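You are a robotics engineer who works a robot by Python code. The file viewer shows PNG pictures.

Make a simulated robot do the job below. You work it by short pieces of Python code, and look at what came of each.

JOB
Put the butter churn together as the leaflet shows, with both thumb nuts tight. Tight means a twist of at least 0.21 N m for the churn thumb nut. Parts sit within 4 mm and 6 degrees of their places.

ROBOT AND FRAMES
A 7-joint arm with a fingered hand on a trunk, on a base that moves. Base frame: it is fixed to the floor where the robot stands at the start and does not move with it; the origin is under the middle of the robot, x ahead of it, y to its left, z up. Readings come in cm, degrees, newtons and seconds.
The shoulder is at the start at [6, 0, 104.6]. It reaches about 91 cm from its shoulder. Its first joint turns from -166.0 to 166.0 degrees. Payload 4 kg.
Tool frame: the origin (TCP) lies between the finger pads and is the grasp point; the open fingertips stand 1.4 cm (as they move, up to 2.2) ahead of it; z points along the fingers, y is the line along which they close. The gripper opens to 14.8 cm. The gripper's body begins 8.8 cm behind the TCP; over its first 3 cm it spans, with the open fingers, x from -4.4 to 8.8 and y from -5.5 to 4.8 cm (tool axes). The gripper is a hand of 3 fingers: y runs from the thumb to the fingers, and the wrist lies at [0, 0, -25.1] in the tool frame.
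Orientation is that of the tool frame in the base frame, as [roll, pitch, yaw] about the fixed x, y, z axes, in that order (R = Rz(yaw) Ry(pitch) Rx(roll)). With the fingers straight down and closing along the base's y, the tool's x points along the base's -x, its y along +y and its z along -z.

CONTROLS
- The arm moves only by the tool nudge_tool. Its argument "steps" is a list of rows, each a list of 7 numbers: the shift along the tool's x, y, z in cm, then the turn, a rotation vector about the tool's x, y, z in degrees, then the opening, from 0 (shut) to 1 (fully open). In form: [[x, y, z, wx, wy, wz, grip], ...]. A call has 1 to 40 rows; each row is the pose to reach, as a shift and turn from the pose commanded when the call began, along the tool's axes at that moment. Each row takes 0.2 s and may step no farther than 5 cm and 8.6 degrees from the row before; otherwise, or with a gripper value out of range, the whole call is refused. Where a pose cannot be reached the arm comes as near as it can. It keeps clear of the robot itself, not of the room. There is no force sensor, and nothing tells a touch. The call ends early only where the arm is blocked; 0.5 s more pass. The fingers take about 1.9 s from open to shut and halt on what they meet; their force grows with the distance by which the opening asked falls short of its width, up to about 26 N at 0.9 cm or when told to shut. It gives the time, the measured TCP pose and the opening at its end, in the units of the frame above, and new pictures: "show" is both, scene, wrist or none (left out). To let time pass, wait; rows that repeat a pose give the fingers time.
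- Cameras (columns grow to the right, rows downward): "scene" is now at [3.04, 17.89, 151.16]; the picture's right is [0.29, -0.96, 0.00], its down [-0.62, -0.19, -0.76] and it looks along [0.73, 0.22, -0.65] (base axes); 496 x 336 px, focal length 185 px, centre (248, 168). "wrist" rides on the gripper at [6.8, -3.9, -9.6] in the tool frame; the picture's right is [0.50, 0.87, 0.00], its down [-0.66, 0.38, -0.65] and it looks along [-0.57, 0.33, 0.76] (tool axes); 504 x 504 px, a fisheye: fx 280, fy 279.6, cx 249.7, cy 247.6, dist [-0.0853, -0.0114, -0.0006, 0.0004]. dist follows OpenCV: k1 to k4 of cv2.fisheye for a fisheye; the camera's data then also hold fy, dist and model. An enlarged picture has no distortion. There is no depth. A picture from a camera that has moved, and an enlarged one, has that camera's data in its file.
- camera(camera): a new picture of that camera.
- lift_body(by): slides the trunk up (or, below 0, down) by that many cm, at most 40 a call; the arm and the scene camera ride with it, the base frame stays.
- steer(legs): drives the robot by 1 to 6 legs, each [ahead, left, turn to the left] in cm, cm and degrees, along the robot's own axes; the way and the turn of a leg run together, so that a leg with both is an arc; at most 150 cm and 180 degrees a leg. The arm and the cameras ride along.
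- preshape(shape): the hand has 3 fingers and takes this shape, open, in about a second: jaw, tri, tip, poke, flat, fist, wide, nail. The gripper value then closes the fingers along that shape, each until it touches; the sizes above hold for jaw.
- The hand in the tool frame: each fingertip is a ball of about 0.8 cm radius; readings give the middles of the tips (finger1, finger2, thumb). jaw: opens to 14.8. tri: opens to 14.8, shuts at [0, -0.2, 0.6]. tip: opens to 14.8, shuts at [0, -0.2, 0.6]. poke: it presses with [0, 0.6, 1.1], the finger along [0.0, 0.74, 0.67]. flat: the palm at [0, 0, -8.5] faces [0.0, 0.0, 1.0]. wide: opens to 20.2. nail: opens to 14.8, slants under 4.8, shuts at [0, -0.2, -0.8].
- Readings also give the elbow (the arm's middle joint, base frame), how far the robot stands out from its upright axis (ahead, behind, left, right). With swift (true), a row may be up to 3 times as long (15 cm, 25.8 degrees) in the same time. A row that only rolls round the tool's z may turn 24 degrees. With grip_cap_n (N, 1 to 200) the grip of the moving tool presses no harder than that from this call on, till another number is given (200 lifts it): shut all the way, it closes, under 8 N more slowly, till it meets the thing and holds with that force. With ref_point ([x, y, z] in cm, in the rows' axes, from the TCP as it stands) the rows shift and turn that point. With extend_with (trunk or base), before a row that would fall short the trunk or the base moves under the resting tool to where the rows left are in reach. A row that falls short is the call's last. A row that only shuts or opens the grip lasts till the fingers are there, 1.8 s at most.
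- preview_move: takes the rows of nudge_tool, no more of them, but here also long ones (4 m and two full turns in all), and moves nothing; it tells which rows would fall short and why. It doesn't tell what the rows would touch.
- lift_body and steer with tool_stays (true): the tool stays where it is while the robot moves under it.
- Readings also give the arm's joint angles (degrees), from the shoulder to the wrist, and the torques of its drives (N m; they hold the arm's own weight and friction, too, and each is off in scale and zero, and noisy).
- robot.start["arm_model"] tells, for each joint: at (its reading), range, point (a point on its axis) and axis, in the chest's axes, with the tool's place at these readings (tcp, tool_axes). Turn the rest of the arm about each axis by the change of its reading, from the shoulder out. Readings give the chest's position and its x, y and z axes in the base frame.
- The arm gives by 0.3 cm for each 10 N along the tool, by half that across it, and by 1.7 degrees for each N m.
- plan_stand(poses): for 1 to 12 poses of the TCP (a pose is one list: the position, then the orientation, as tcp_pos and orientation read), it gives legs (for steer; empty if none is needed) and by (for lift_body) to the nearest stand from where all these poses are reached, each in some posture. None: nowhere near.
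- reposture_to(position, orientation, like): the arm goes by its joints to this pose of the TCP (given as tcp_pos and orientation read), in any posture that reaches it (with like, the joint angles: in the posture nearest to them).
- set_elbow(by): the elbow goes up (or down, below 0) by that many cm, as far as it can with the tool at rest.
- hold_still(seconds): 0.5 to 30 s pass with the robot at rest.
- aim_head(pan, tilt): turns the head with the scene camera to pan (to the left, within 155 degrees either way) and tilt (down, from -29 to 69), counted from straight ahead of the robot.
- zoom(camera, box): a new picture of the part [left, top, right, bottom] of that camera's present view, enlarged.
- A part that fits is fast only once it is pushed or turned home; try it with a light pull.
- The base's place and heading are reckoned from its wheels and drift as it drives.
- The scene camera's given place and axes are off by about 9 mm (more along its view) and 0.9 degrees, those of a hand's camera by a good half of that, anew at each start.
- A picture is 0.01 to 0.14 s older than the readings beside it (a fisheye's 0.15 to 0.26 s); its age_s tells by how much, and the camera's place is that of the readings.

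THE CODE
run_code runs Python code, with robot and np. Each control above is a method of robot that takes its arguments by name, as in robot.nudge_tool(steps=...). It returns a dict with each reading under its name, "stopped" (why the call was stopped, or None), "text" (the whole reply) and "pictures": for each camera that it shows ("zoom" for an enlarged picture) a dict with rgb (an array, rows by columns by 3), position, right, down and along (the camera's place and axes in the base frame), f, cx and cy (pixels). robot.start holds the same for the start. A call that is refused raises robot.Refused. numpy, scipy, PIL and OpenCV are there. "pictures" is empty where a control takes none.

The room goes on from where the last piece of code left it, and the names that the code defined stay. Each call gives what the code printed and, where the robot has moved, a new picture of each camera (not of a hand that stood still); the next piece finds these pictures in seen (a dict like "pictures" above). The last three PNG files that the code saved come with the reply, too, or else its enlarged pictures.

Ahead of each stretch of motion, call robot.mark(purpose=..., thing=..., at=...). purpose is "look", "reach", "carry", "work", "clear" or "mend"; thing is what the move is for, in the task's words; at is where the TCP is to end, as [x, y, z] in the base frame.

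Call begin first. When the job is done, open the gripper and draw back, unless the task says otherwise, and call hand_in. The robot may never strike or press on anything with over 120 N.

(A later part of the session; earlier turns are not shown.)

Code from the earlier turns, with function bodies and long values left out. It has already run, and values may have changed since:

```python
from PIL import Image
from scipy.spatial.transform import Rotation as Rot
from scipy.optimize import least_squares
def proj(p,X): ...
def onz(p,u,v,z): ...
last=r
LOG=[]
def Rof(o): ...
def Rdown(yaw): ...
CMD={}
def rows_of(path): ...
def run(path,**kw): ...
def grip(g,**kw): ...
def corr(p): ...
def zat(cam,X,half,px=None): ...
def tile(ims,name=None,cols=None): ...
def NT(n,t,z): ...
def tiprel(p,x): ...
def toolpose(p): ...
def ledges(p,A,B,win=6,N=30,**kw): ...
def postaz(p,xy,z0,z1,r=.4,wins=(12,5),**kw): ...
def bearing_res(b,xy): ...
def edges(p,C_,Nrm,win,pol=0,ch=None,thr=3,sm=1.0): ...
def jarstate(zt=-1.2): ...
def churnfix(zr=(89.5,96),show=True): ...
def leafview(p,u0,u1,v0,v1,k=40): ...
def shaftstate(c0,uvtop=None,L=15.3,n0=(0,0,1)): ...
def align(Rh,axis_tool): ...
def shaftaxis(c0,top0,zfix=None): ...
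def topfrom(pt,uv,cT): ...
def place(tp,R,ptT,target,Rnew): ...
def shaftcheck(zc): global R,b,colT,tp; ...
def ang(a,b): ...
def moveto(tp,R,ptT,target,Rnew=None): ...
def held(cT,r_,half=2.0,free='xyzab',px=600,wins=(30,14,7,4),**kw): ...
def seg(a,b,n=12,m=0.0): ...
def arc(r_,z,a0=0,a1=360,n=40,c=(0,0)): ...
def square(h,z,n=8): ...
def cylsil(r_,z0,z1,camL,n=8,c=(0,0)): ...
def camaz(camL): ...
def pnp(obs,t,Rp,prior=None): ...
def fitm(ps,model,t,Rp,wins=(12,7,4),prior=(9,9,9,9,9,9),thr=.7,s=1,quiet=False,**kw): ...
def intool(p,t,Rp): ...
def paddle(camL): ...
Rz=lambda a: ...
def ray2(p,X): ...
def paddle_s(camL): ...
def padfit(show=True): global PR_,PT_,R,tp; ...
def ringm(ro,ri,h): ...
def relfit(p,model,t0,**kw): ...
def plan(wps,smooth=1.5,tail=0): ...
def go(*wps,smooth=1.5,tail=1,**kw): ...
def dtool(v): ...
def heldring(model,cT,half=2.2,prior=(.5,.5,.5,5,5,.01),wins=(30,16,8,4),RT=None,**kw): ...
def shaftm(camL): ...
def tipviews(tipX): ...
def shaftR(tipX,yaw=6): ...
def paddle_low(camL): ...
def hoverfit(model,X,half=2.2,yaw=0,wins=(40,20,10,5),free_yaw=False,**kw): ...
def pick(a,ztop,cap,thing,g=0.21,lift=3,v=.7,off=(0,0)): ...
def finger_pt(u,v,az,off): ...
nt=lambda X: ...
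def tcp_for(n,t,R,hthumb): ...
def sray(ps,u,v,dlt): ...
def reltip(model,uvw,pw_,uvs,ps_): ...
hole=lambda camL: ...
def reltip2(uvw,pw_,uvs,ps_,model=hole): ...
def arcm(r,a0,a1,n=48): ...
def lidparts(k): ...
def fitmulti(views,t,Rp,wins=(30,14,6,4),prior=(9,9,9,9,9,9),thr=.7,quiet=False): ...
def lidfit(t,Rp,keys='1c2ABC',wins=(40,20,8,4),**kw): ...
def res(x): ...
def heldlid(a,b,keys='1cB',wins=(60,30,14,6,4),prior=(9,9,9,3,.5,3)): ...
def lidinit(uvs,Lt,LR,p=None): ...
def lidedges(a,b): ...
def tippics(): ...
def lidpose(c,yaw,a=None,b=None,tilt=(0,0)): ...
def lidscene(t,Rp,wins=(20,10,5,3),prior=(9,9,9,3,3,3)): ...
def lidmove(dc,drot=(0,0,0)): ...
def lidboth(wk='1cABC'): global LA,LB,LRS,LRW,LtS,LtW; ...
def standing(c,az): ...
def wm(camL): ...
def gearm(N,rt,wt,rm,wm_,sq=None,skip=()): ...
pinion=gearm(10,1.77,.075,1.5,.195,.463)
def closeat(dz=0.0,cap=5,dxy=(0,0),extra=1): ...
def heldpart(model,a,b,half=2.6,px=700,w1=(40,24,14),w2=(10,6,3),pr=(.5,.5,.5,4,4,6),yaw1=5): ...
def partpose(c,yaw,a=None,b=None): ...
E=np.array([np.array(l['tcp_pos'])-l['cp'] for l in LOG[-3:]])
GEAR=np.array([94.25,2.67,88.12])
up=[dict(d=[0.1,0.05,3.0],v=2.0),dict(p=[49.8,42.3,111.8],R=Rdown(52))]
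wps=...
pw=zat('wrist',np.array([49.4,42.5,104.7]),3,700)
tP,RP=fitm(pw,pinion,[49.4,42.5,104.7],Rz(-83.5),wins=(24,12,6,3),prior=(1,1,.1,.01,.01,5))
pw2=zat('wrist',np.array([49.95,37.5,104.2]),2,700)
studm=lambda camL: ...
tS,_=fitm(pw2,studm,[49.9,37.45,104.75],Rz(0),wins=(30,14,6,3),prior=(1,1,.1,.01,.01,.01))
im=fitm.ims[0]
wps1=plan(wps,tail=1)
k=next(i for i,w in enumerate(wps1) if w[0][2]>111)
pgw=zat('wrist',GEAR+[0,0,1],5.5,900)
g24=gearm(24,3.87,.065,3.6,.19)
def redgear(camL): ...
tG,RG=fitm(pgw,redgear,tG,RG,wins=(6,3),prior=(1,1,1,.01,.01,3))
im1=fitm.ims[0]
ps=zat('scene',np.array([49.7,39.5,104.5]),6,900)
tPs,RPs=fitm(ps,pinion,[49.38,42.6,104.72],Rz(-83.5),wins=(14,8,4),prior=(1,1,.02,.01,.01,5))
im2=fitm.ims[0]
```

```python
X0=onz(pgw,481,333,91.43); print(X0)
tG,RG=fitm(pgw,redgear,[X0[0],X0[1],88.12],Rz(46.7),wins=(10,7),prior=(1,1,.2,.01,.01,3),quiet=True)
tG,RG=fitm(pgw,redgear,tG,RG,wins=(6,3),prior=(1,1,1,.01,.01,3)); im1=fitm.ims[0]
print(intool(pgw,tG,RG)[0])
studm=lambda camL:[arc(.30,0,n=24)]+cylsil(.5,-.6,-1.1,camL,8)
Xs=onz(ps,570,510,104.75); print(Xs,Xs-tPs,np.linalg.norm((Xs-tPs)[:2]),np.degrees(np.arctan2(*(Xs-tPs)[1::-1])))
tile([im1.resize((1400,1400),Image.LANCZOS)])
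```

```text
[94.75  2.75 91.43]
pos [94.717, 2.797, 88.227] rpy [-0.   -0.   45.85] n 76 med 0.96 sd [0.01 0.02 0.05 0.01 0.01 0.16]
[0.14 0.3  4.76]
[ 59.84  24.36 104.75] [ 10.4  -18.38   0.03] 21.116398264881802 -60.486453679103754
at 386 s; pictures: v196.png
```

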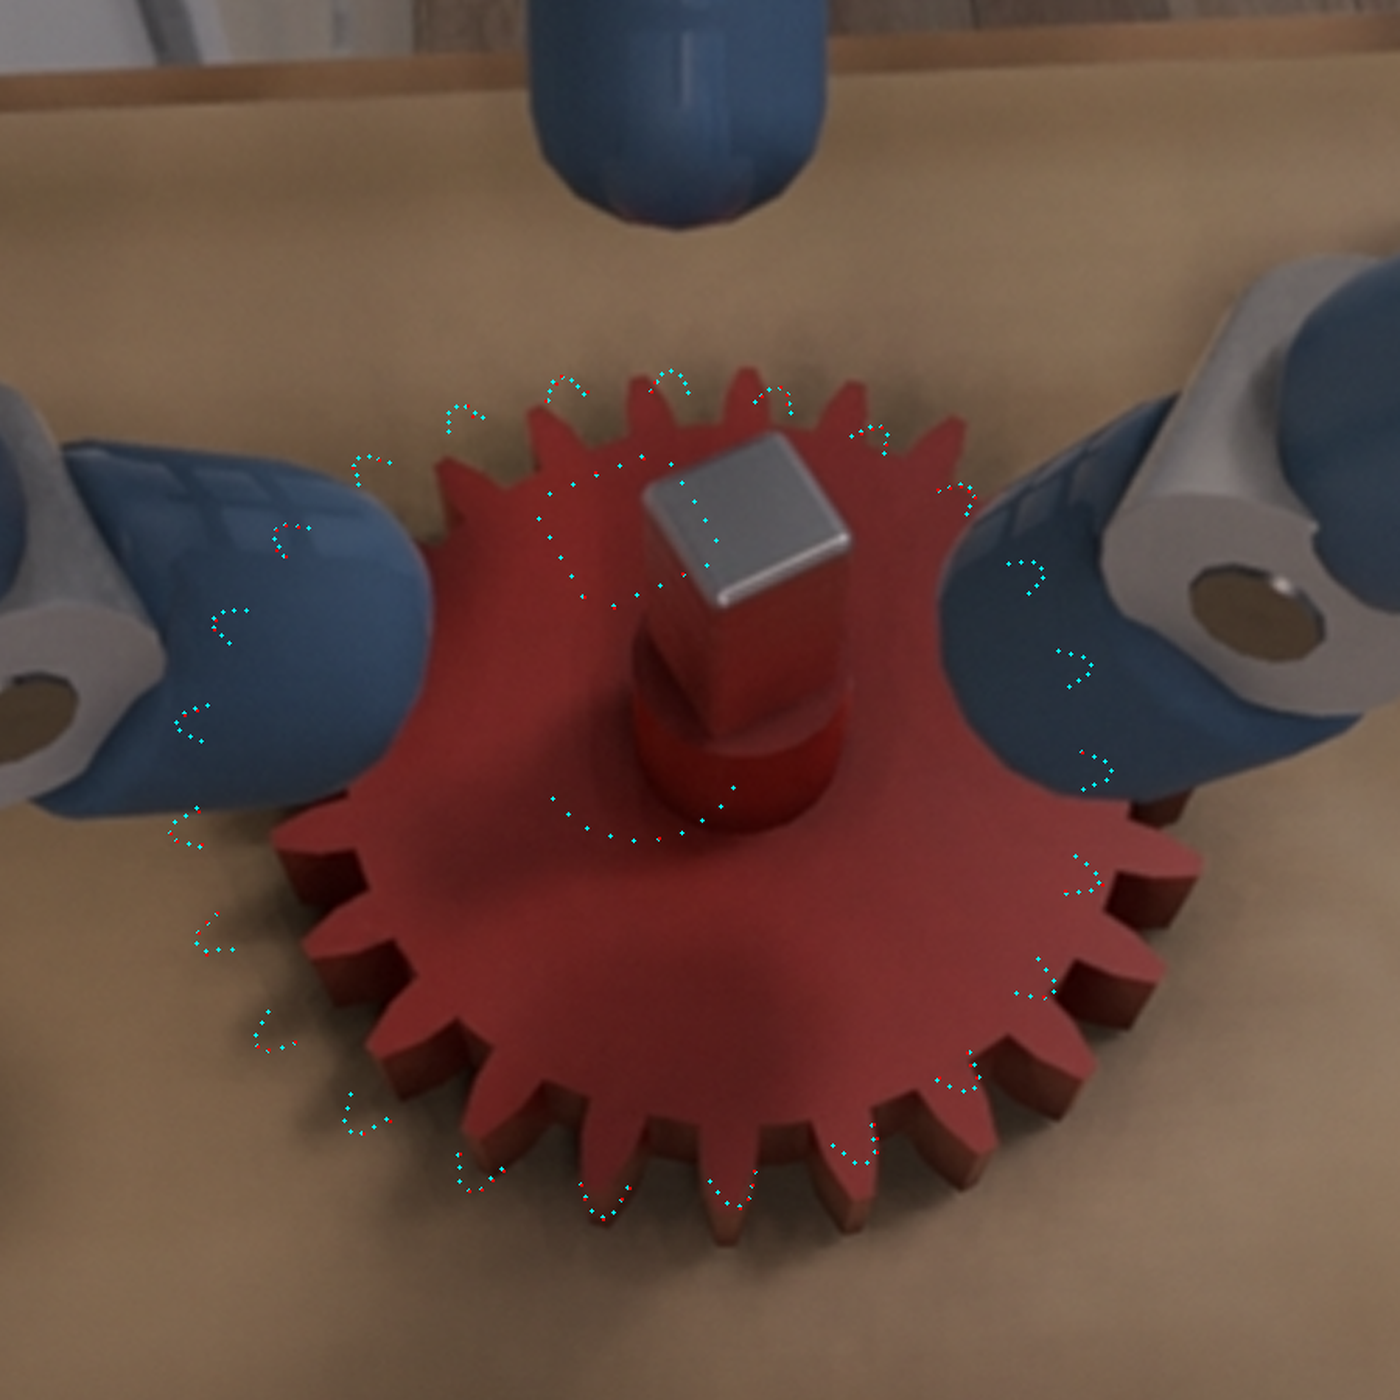

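```python
def pnp(p,pts,uvs,t,Rp,prior=(9,9,9,.01,.01,9)):
    q=corr(p); pts=np.array(pts,float); uvs=np.array(uvs,float); t=np.array(t,float)
    f=lambda x:np.r_[(proj(q,t+x[:3]+(Rot.from_rotvec(np.radians(x[3:]))*Rp).apply(pts))-uvs).ravel()/2,x/np.array(prior)]
    s=least_squares(f,np.zeros(6)); print('pnp res',np.abs(s.fun[:-6]).max()*2); return t+s.x[:3],Rot.from_rotvec(np.radians(s.x[3:]))*Rp
tG,RG=pnp(pgw,[[0,0,3.28],[0,0,0]],[[481,333],[474,482]],GEAR,Rz(46.7),prior=(9,9,.1,.01,.01,.01)); print(tG)
tG,RG=fitm(pgw,redgear,tG,RG,wins=(10,7),prior=(1,1,.2,.01,.01,3),quiet=True)
tG,RG=fitm(pgw,redgear,tG,RG,wins=(6,3),prior=(1,1,1,.01,.01,3)); im1=fitm.ims[0]
print(intool(pgw,tG,RG)[0])
Xs,_=pnp(ps,[[0,0,0]],[[570,510]],[49.95,37.5,104.75],Rz(0),prior=(9,9,.001,.01,.01,.01)); print(Xs,Xs-tPs,np.linalg.norm((Xs-tPs)[:2]),np.degrees(np.arctan2(*(Xs-tPs)[1::-1])))
tile([im1.resize((1400,1400),Image.LANCZOS)])
```

```text
pnp res 4.632657600538664
[93.96  2.5  88.24]
pos [93.974, 2.493, 88.234] rpy [ 0.   -0.   47.49] n 151 med 0.53 sd [0.01 0.01 0.03 0.01 0.01 0.09]
[-0.29 -0.38  4.75]
pnp res 2.1443013054067706e-05
[ 49.95  37.53 104.75] [ 0.52 -5.2   0.03] 5.226845393996696 -84.32235156474465
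at 386 s; pictures: v197.png
```

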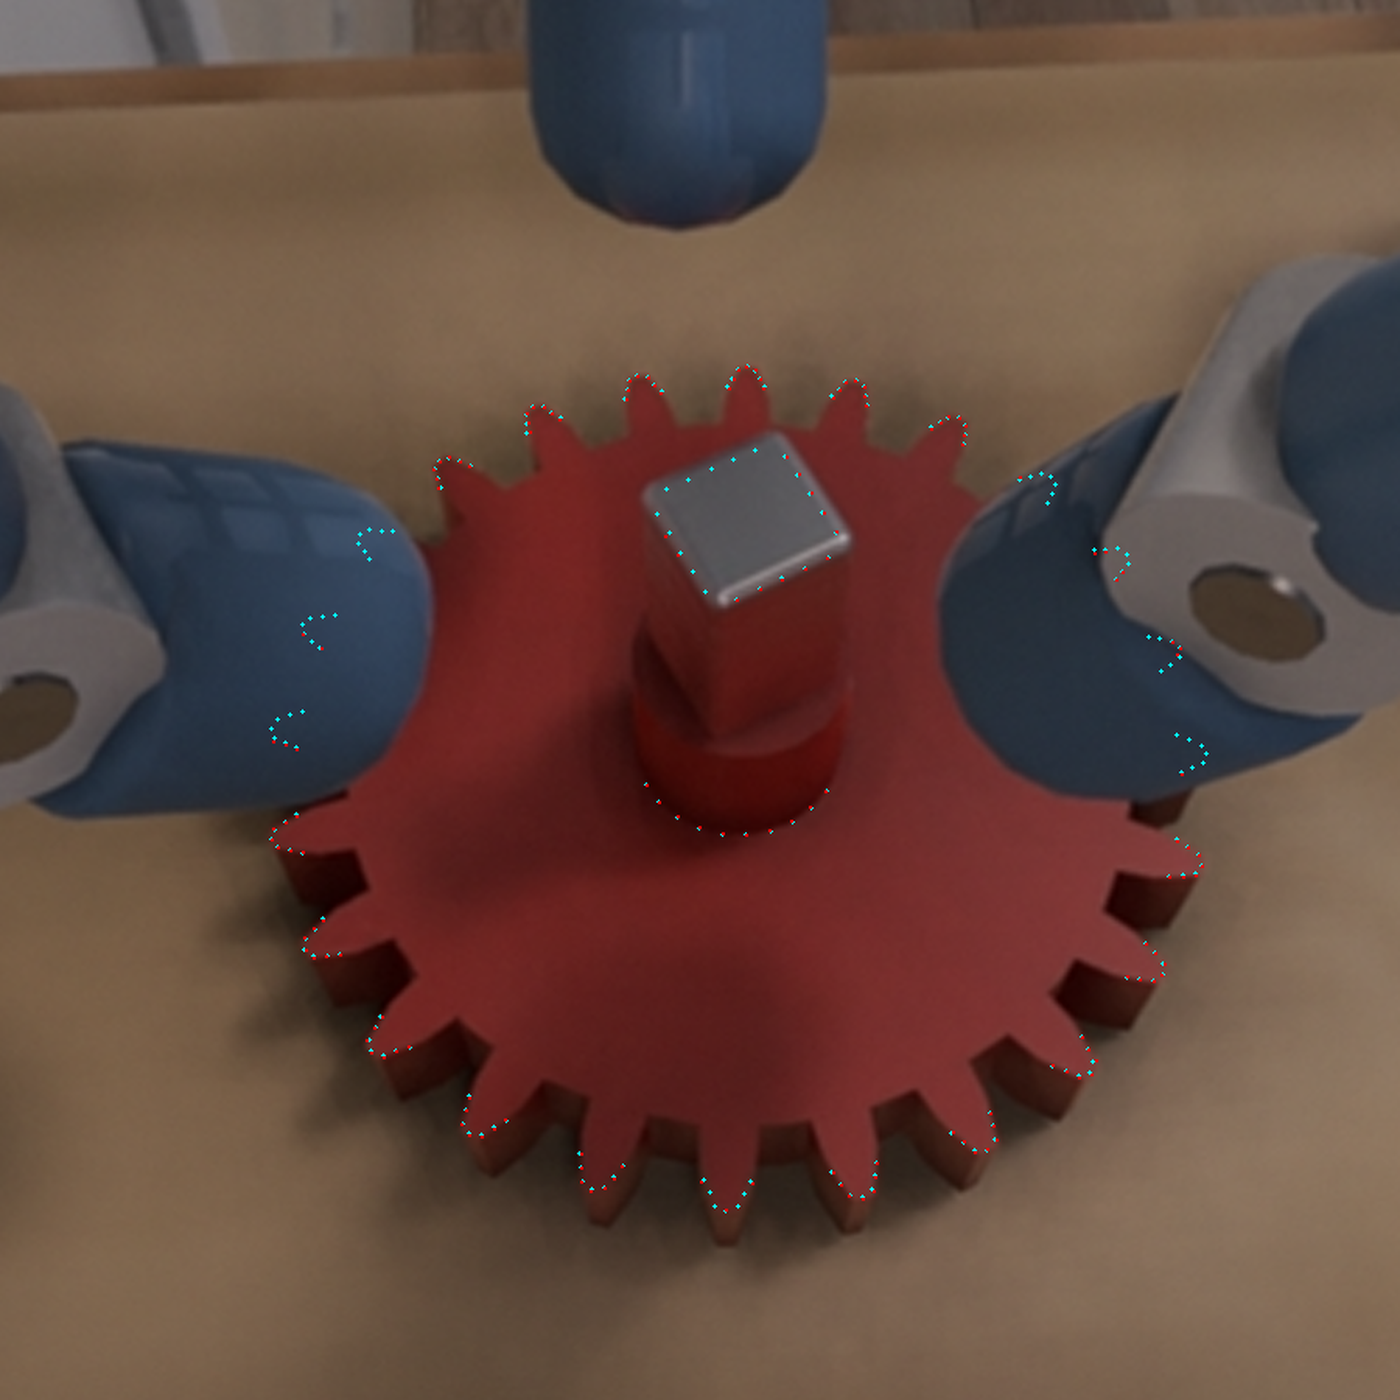

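```python
def redgear(camL):
    az=camaz(camL)
    return g24(camL)+square(.54,3.32,5)+[arc(.84,0,az-60,az+60,10)]
q=corr(pgw); d=(q['position']-tG)[:2]; d/=np.linalg.norm(d)
hub,_=pnp(pgw,[[0,0,0]],[[737*900/1400,755*900/1400]],tG+[.84*d[0],.84*d[1],1.4],Rz(0),prior=(.001,.001,9,.01,.01,.01)); print('hub h',hub[2]-tG[2])
a,b=intool(pgw,tG,RG)
dxy=CMD['R'].apply([a[0],a[1]+.03,0])
r=go(dict(d=dxy+[0,0,-1.0],g=.22,v=1.5),dict(d=[0,0,-(a[2]-1.75-1.0)],g=.19,v=1.5),tail=1)
GT,GR,t_,Rw_=heldpart(redgear,np.array([0,-.03,1.75]),b,half=5,px=900,w1=(12,8),w2=(6,3))
tile([heldpart.p,fitm.ims[0]])
```

```text
pnp res 0.14985264233348516
hub h 1.433526422653273
t 387.3 tcp [93.98, 2.45, 89.97] [-179.9, 0.0, 79.8] err [ 0.12  0.01 -0.03] [ 0.02  0.1  -0.2 ] w 2.91 q [15.6, 72.7, -6.5, 36.8, 6.6, 70.8, 12.6] tq [0.0, -21.28, -0.46, -5.74, 0.04, 0.0, 0.01] 
pos [94.125, 2.544, 88.239] rpy [ 0.24 -0.39 47.6 ] n 116 med 0.57 sd [0.01 0.02 0.02 0.19 0.21 0.13]
in tool [0.141, 0.102, 1.712] axis [-0.36  0.03] yaw in tool 32.28
at 387 s; pictures: scene, wrist, v198.png
```

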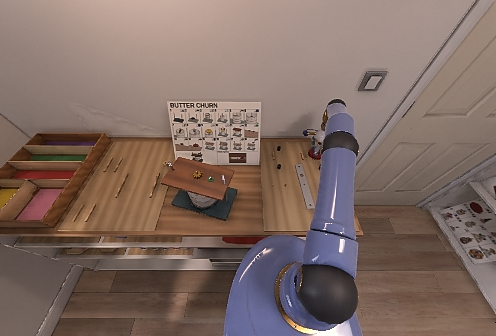

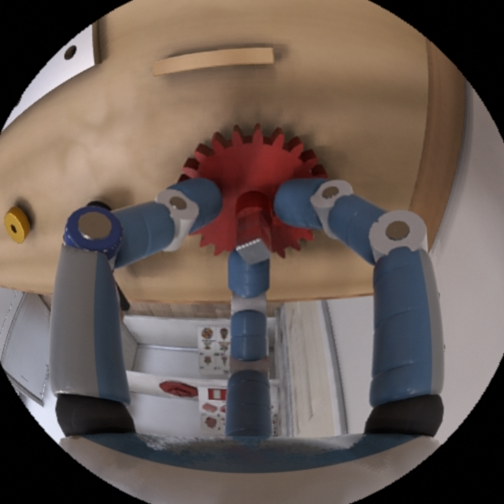

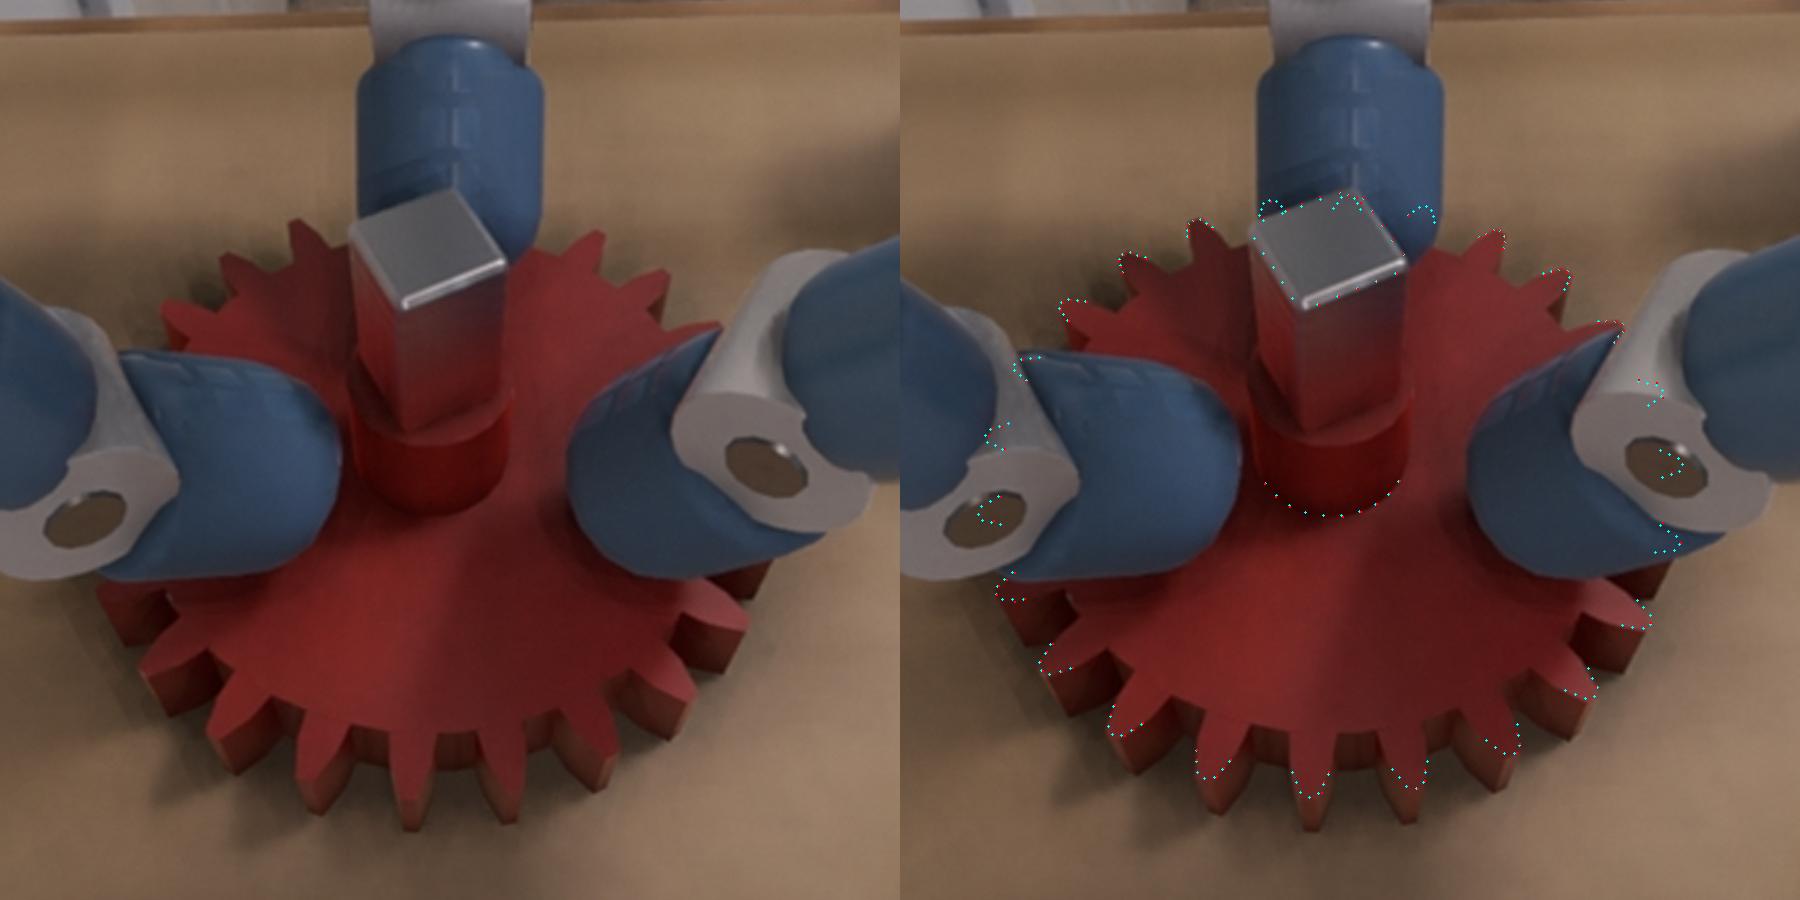

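```python
r=closeat(dz=0.30,cap=5,dxy=(0.13,0.12))
robot.mark(purpose='carry',thing='red gear',at=[49.95,37.5,106.2])
r=go(dict(d=[0,0,1.0],v=.8),dict(d=[0,0,1.5],v=1.5),tail=1)
GT,GR,t_,Rw_=heldpart(redgear,np.array([0,0,1.42]),GR,half=5,px=900,w1=(14,8),w2=(6,3))
tile([heldpart.p,fitm.ims[0]])
```

```text
t 388.8 tcp [93.99, 2.55, 89.63] [-179.9, 0.0, 79.8] err [-0.01 -0.   -0.07] [ 0.02  0.1  -0.2 ] w 1.03 q [15.6, 73.6, -6.5, 35.5, 6.6, 71.2, 12.7] tq [0.27, -21.48, -0.67, -5.67, -0.06, -0.04, -0.02] 
tips [[1.32, 0.85, 0.74], [-1.2, 0.72, 0.56], [0.0, -1.41, 0.68]]
t 390.1 tcp [94.01, 2.53, 92.32] [-179.9, 0.0, 79.8] err [ 0.01 -0.02  0.12] [ 0.02  0.1  -0.2 ] w 1.04 q [15.7, 71.6, -6.5, 34.9, 6.5, 73.7, 12.8] tq [0.04, -21.37, -0.49, -6.61, 0.03, 0.1, -0.01] 
pos [94.207, 2.345, 90.895] rpy [-0.68  0.04 47.47] n 133 med 0.58 sd [0.01 0.02 0.02 0.19 0.19 0.1 ]
in tool [-0.013, 0.045, 1.417] axis [ 0.38 -0.56] yaw in tool 32.46
at 390 s; pictures: scene, wrist, v199.png
```

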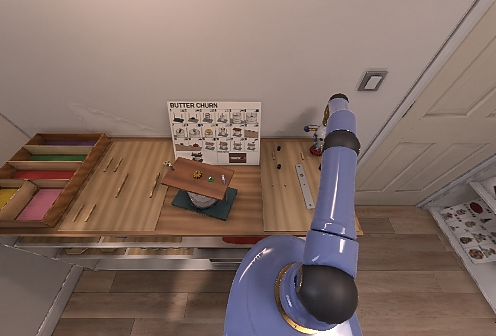

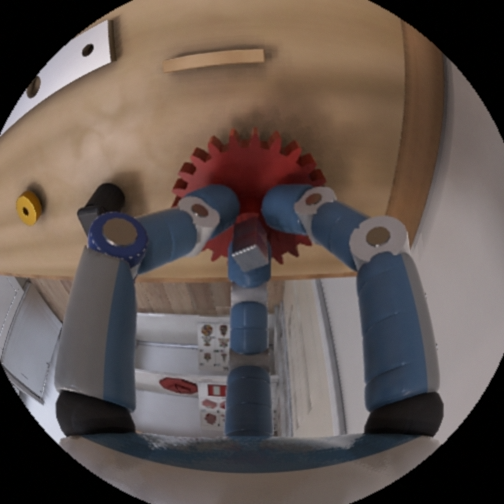

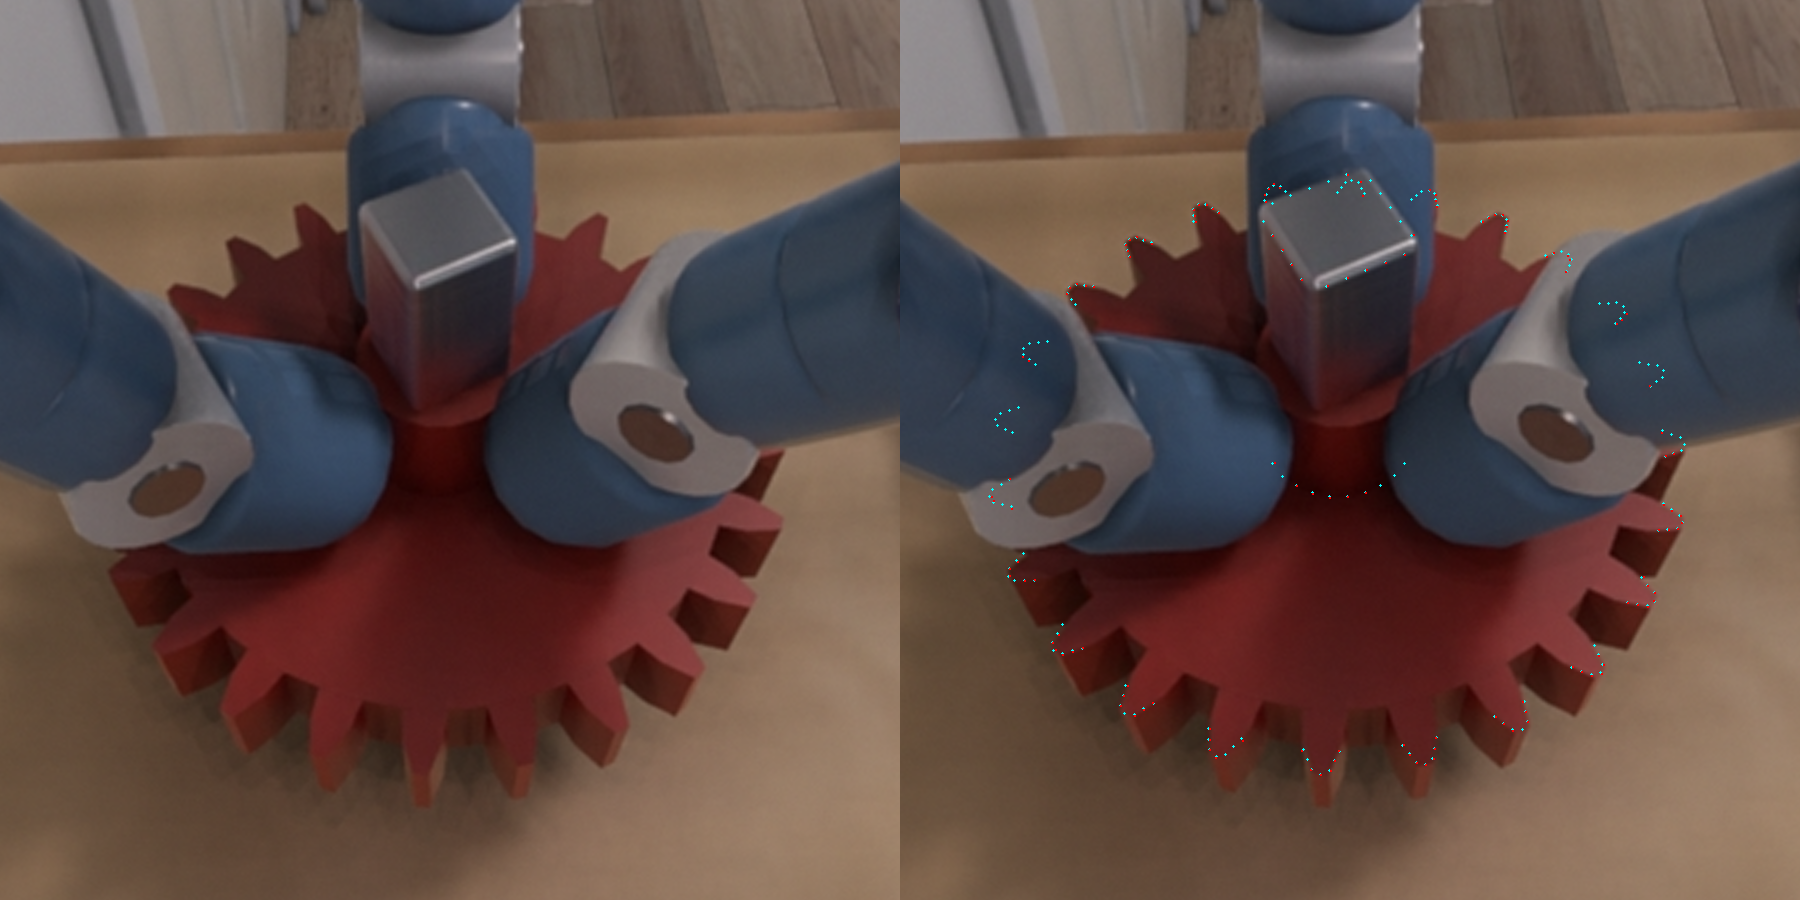

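```python
STUD=np.array([49.95,37.53,104.75])
def carry(wps,**kw):
    t=robot.preview_move(steps=rows_of(plan(wps,tail=1))[:40])['text']
    if 'every row is in reach' not in t: print(t); return None
    return go(*wps,tail=1,**kw)
wps=[dict(p=[93.0,2.6,96],v=3),dict(p=NT(82,-21,102),R=Rdown(74)),dict(p=NT(71,-5,110.5),R=Rdown(62)),dict(p=NT(63.5,12,113),R=Rdown(50)),dict(p=[STUD[0],STUD[1],112.5],R=Rdown(46),v=3),dict(p=[STUD[0],STUD[1],109.0],v=1.6)]
r=carry(wps)
GT,GR,tG,RG=heldpart(redgear,GT,GR,half=5,px=900,w1=(14,8),w2=(6,3)); im1=fitm.ims[0]
pw=zat('wrist',np.array([49.4,42.5,104.7]),3,700)
tP,RP=fitm(pw,pinion,[49.4,42.5,104.7],Rz(-83.5),wins=(30,14,6,3),prior=(1,1,.2,.01,.01,3)); im2=fitm.ims[0]
ps=zat('scene',np.array([49.9,38,106]),7,900)
tile([im1,im2,ps],cols=2)
```

```text
t 394.7 tcp [49.97, 37.49, 108.96] [-179.9, -0.1, 46.0] err [ 0.02 -0.04 -0.04] [0.14 0.   0.  ] w 1.03 q [-42.7, 20.2, -2.9, 98.0, 1.3, 61.7, 105.5] tq [-0.51, -13.48, 0.12, -5.96, 0.05, -0.02, 0.03] 
pos [50.056, 37.366, 107.552] rpy [-1.3   0.2  13.51] n 141 med 0.59 sd [0.01 0.01 0.02 0.17 0.2  0.11]
in tool [-0.054, 0.048, 1.404] axis [ 0.84 -1.1 ] yaw in tool 32.55
pos [49.38, 42.573, 104.526] rpy [  0.     0.   -83.53] n 93 med 0.45 sd [0.01 0.01 0.05 0.01 0.01 0.2 ]
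at 395 s; pictures: scene, wrist, v200.png
```

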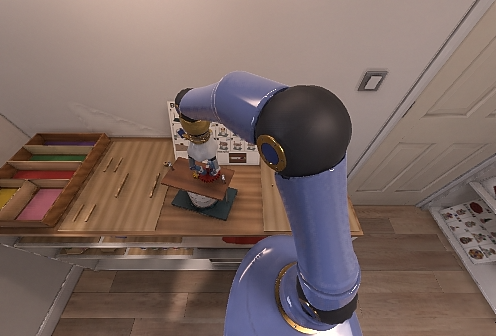

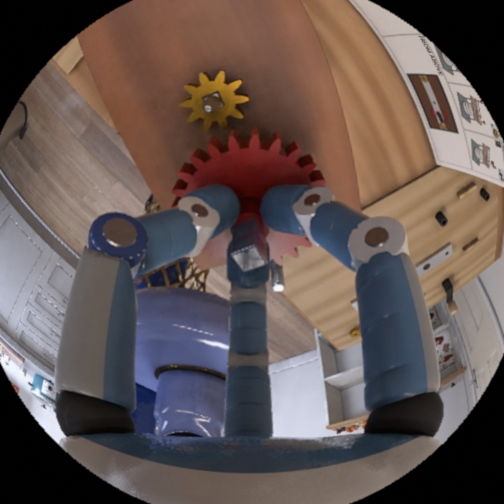

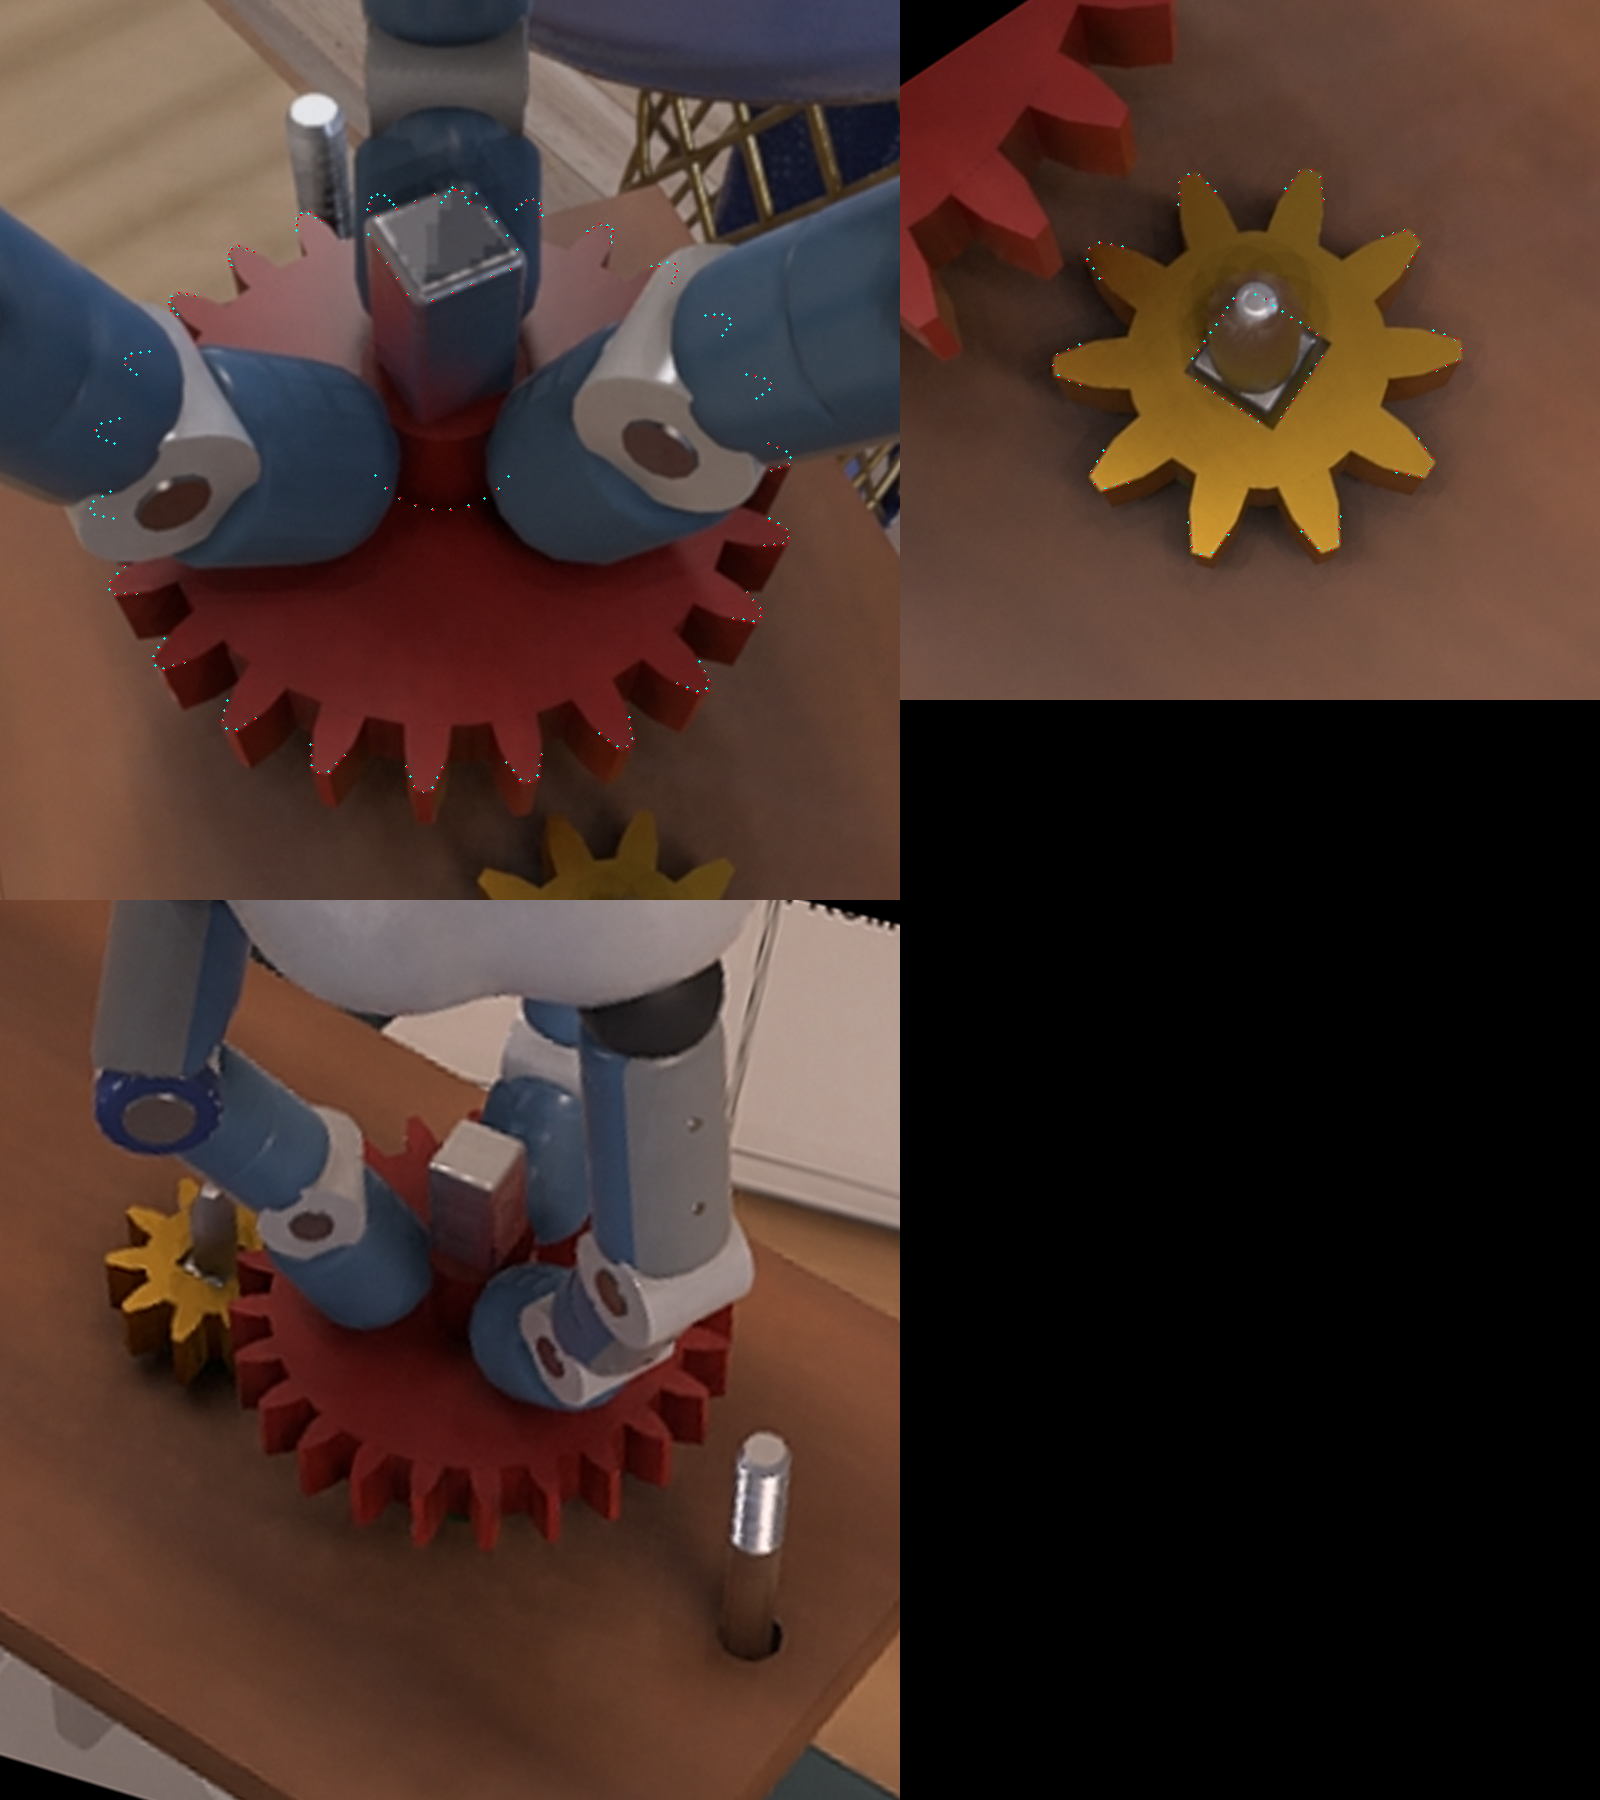

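```python
def gearcheck(tG,RG,show=True):
    ps=zat('scene',tG+[0,0,0],7,900)
    t1,R1=fitm(ps,redgear,tG+[-.05,.12,0],RG,wins=(10,6,3),prior=(1,1,.01,.01,.01,2)); im=fitm.ims[0]
    pp=zat('wrist',np.array([50.5,32.2,107.5]),1.5,500)
    return ps,t1,R1,im,pp
ps,t1,R1,im,pp=gearcheck(tG,RG)
postm=lambda camL:[arc(.3,0,n=24)]+cylsil(.39,-.3,-1.0,camL,6)
tR,_=fitm(pp,postm,[50.5,32.15,108.1],Rz(0),wins=(50,24,10,4),prior=(1,1,.01,.01,.01,.01)); im3=fitm.ims[0]
ps2=zat('scene',np.array([50.5,32.2,107.5]),1.5,400)
tRs,_=fitm(ps2,postm,[50.5,32.26,108.1],Rz(0),wins=(24,10,4),prior=(1,1,.01,.01,.01,.01)); im4=fitm.ims[0]
tile([im,im3,im4])
```

```text
pos [50.079, 37.518, 107.552] rpy [-1.3  0.2 13.4] n 139 med 0.78 sd [0.01 0.01 0.01 0.01 0.01 0.13]
pos [50.523, 32.255, 108.1] rpy [ 0.  0. -0.] n 35 med 0.31 sd [0.   0.01 0.01 0.01 0.01 0.01]
pos [50.493, 32.256, 108.1] rpy [-0. -0.  0.] n 31 med 0.68 sd [0.01 0.01 0.01 0.01 0.01 0.01]
at 395 s; pictures: v201.png
```

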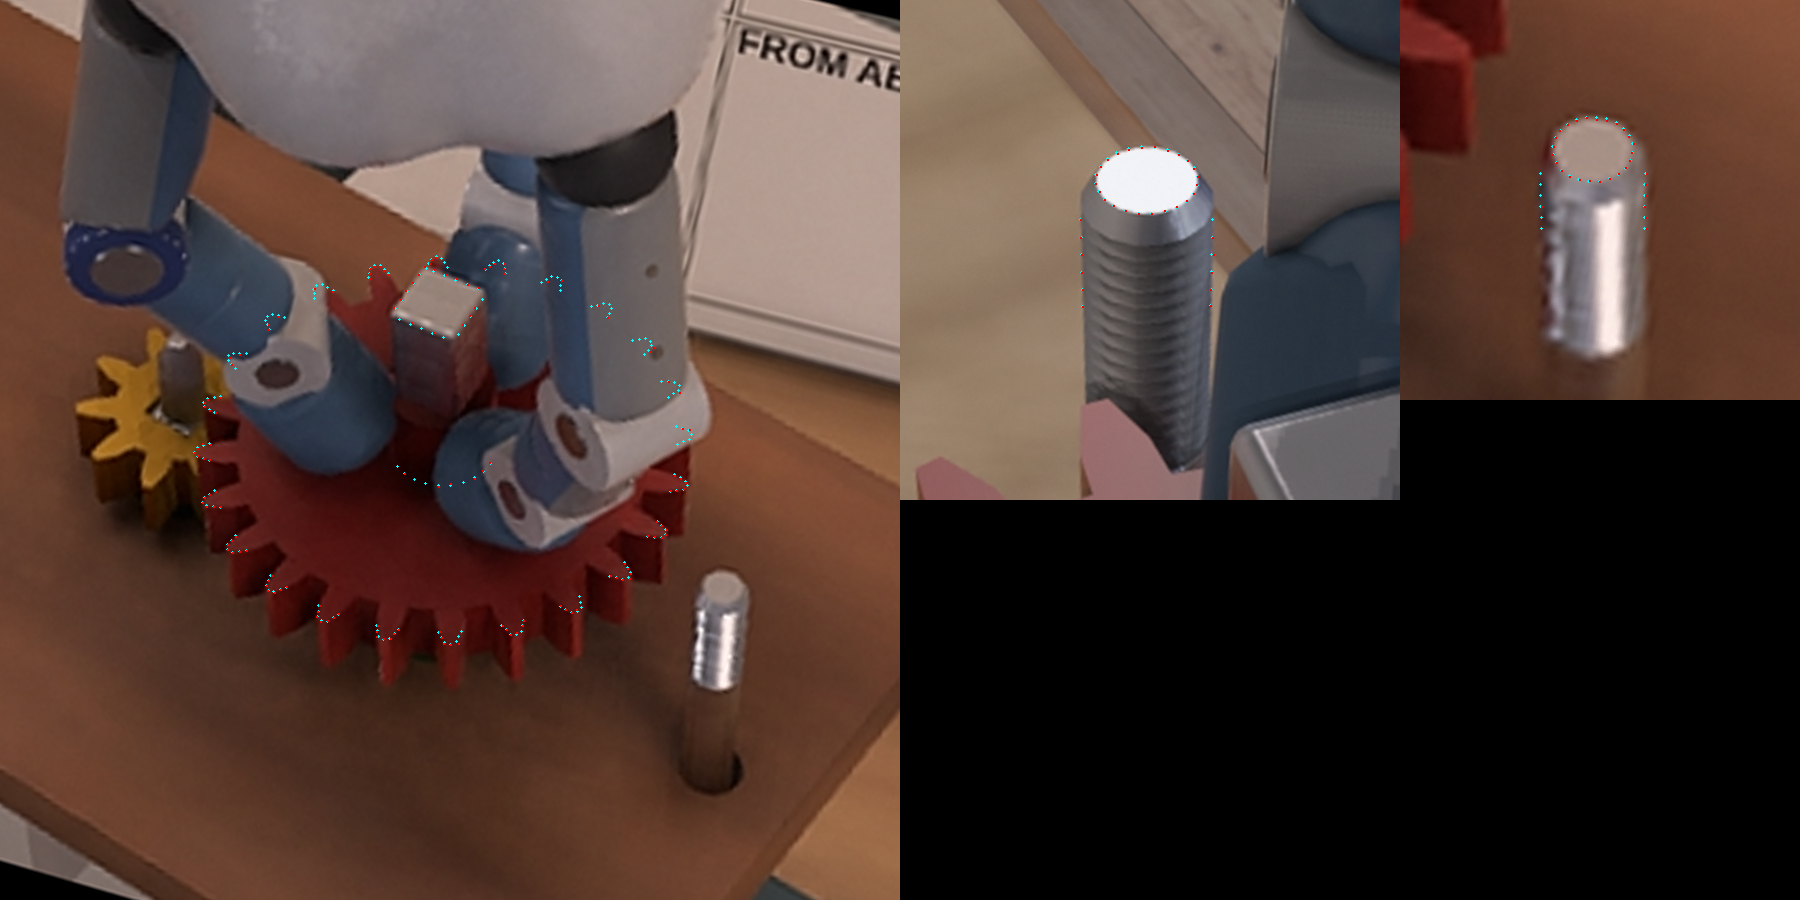

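```python
tp,R=toolpose(heldpart.p)
Rn=Rz(13.6)*GR.inv()
bot=GT+GR.apply([0,0,-1.17]); botw=tp+R.apply(bot); print(botw)
p,Rc=place(tp,R,bot,[botw[0]-.125,botw[1]+.07,105.0],Rn)
r=go(dict(p=p,R=Rc,v=1.0),tail=1)
GT,GR,tG,RG=heldpart(redgear,GT,GR,half=5,px=900,w1=(14,8),w2=(6,3)); im1=fitm.ims[0]
pw=zat('wrist',np.array([49.5,41.5,104.7]),3,900)
tP,RP=fitm(pw,pinion,[49.4,42.5,104.6],Rz(-83.5),wins=(30,14,6,3),prior=(1,1,.2,.01,.01,3)); im2=fitm.ims[0]
ps=zat('scene',tG,7,900); t1,R1=fitm(ps,redgear,tG+[0,.12,0],RG,wins=(10,6,3),prior=(1,1,.01,.01,.01,2))
print('gear-pinion',tG-tP,np.linalg.norm((tG-tP)[:2]))
tile([im2,fitm.ims[0]])
```

```text
[ 50.06  37.34 106.38]
t 395.7 tcp [49.74, 37.54, 107.47] [-179.1, -0.9, 46.0] err [-0.09 -0.   -0.15] [-0.04 -0.08 -0.08] w 1.02 q [-42.5, 20.2, -2.8, 100.6, 1.8, 58.0, 105.2] tq [0.08, -13.32, -0.2, -6.02, 0.04, -0.06, -0.01] 
pos [49.838, 37.332, 106.153] rpy [-0.19 -0.22 13.46] n 142 med 0.61 sd [0.01 0.01 0.02 0.19 0.2  0.1 ]
in tool [-0.054, 0.043, 1.401] axis [ 0.94 -1.11] yaw in tool 32.64
pos [49.304, 42.517, 104.647] rpy [ -0.     0.   -83.51] n 91 med 0.56 sd [0.01 0.01 0.04 0.01 0.01 0.16]
pos [49.883, 37.532, 106.153] rpy [-0.19 -0.22 13.55] n 129 med 0.62 sd [0.01 0.01 0.01 0.01 0.01 0.14]
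gear-pinion [ 0.53 -5.18  1.51] 5.212054790286148
at 396 s; pictures: scene, wrist, v202.png
```

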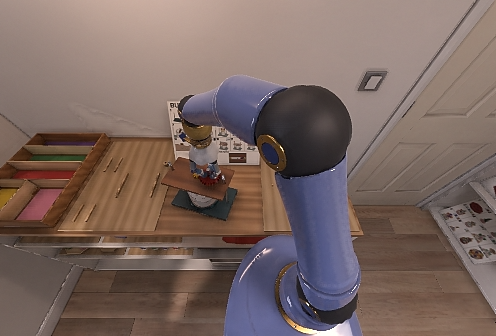

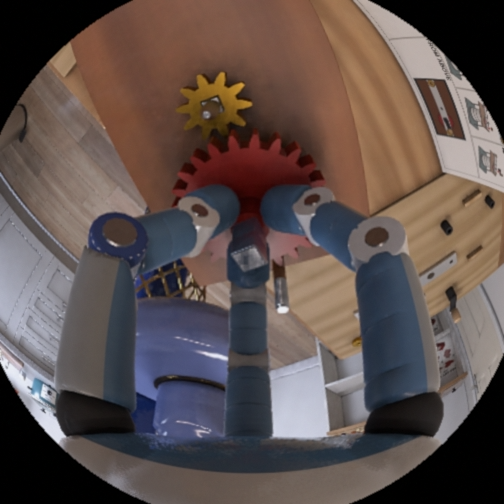

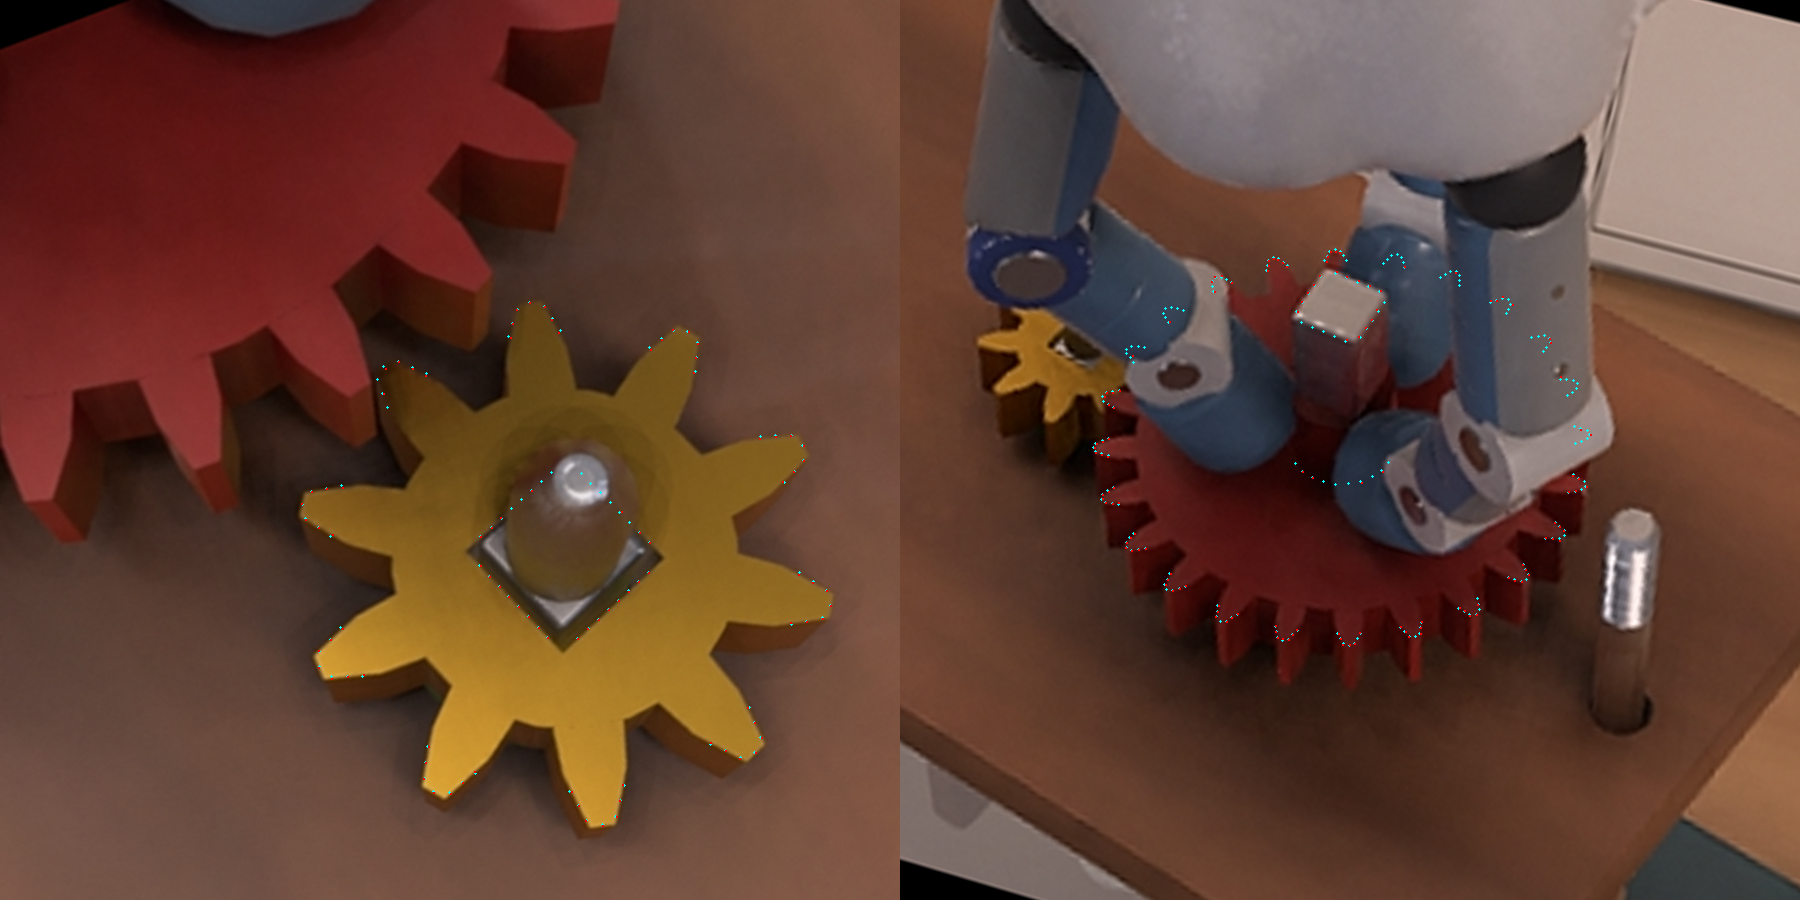

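```python
r=go(dict(d=[.045,.025,-0.15],v=.5),dict(d=[0,0,-0.7],v=.4),tail=1)
GT2,GR2,tG,RG=heldpart(redgear,GT,GR,half=5,px=900,w1=(14,8),w2=(6,3)); im1=fitm.ims[0]
pw=zat('wrist',np.array([49.5,41.5,104.7]),3,900)
tP,RP=fitm(pw,pinion,[49.4,42.5,104.6],Rz(-83.5),wins=(30,14,6,3),prior=(1,1,.2,.01,.01,3)); im2=fitm.ims[0]
print('gear-pinion',tG-tP,np.linalg.norm((tG-tP)[:2]))
tile([im2,im1])
```

```text
t 396.8 tcp [49.96, 37.53, 106.76] [-179.1, -0.9, 46.0] err [ 0.09 -0.04 -0.01] [-0.04 -0.08 -0.08] w 1.0 q [-42.4, 20.9, -2.8, 101.1, 1.9, 56.9, 105.0] tq [0.09, -13.51, -0.18, -5.97, 0.04, -0.05, -0.02] 
pos [50.085, 37.462, 105.417] rpy [ 0.51  0.18 14.11] n 144 med 0.61 sd [0.01 0.01 0.02 0.17 0.19 0.1 ]
in tool [-0.046, 0.031, 1.425] axis [ 0.77 -0.27] yaw in tool 32.03
pos [49.46, 42.599, 104.662] rpy [ -0.    -0.   -83.48] n 93 med 0.74 sd [0.01 0.01 0.04 0.01 0.01 0.17]
gear-pinion [ 0.63 -5.14  0.76] 5.174799022203065
at 397 s; pictures: scene, wrist, v203.png
```

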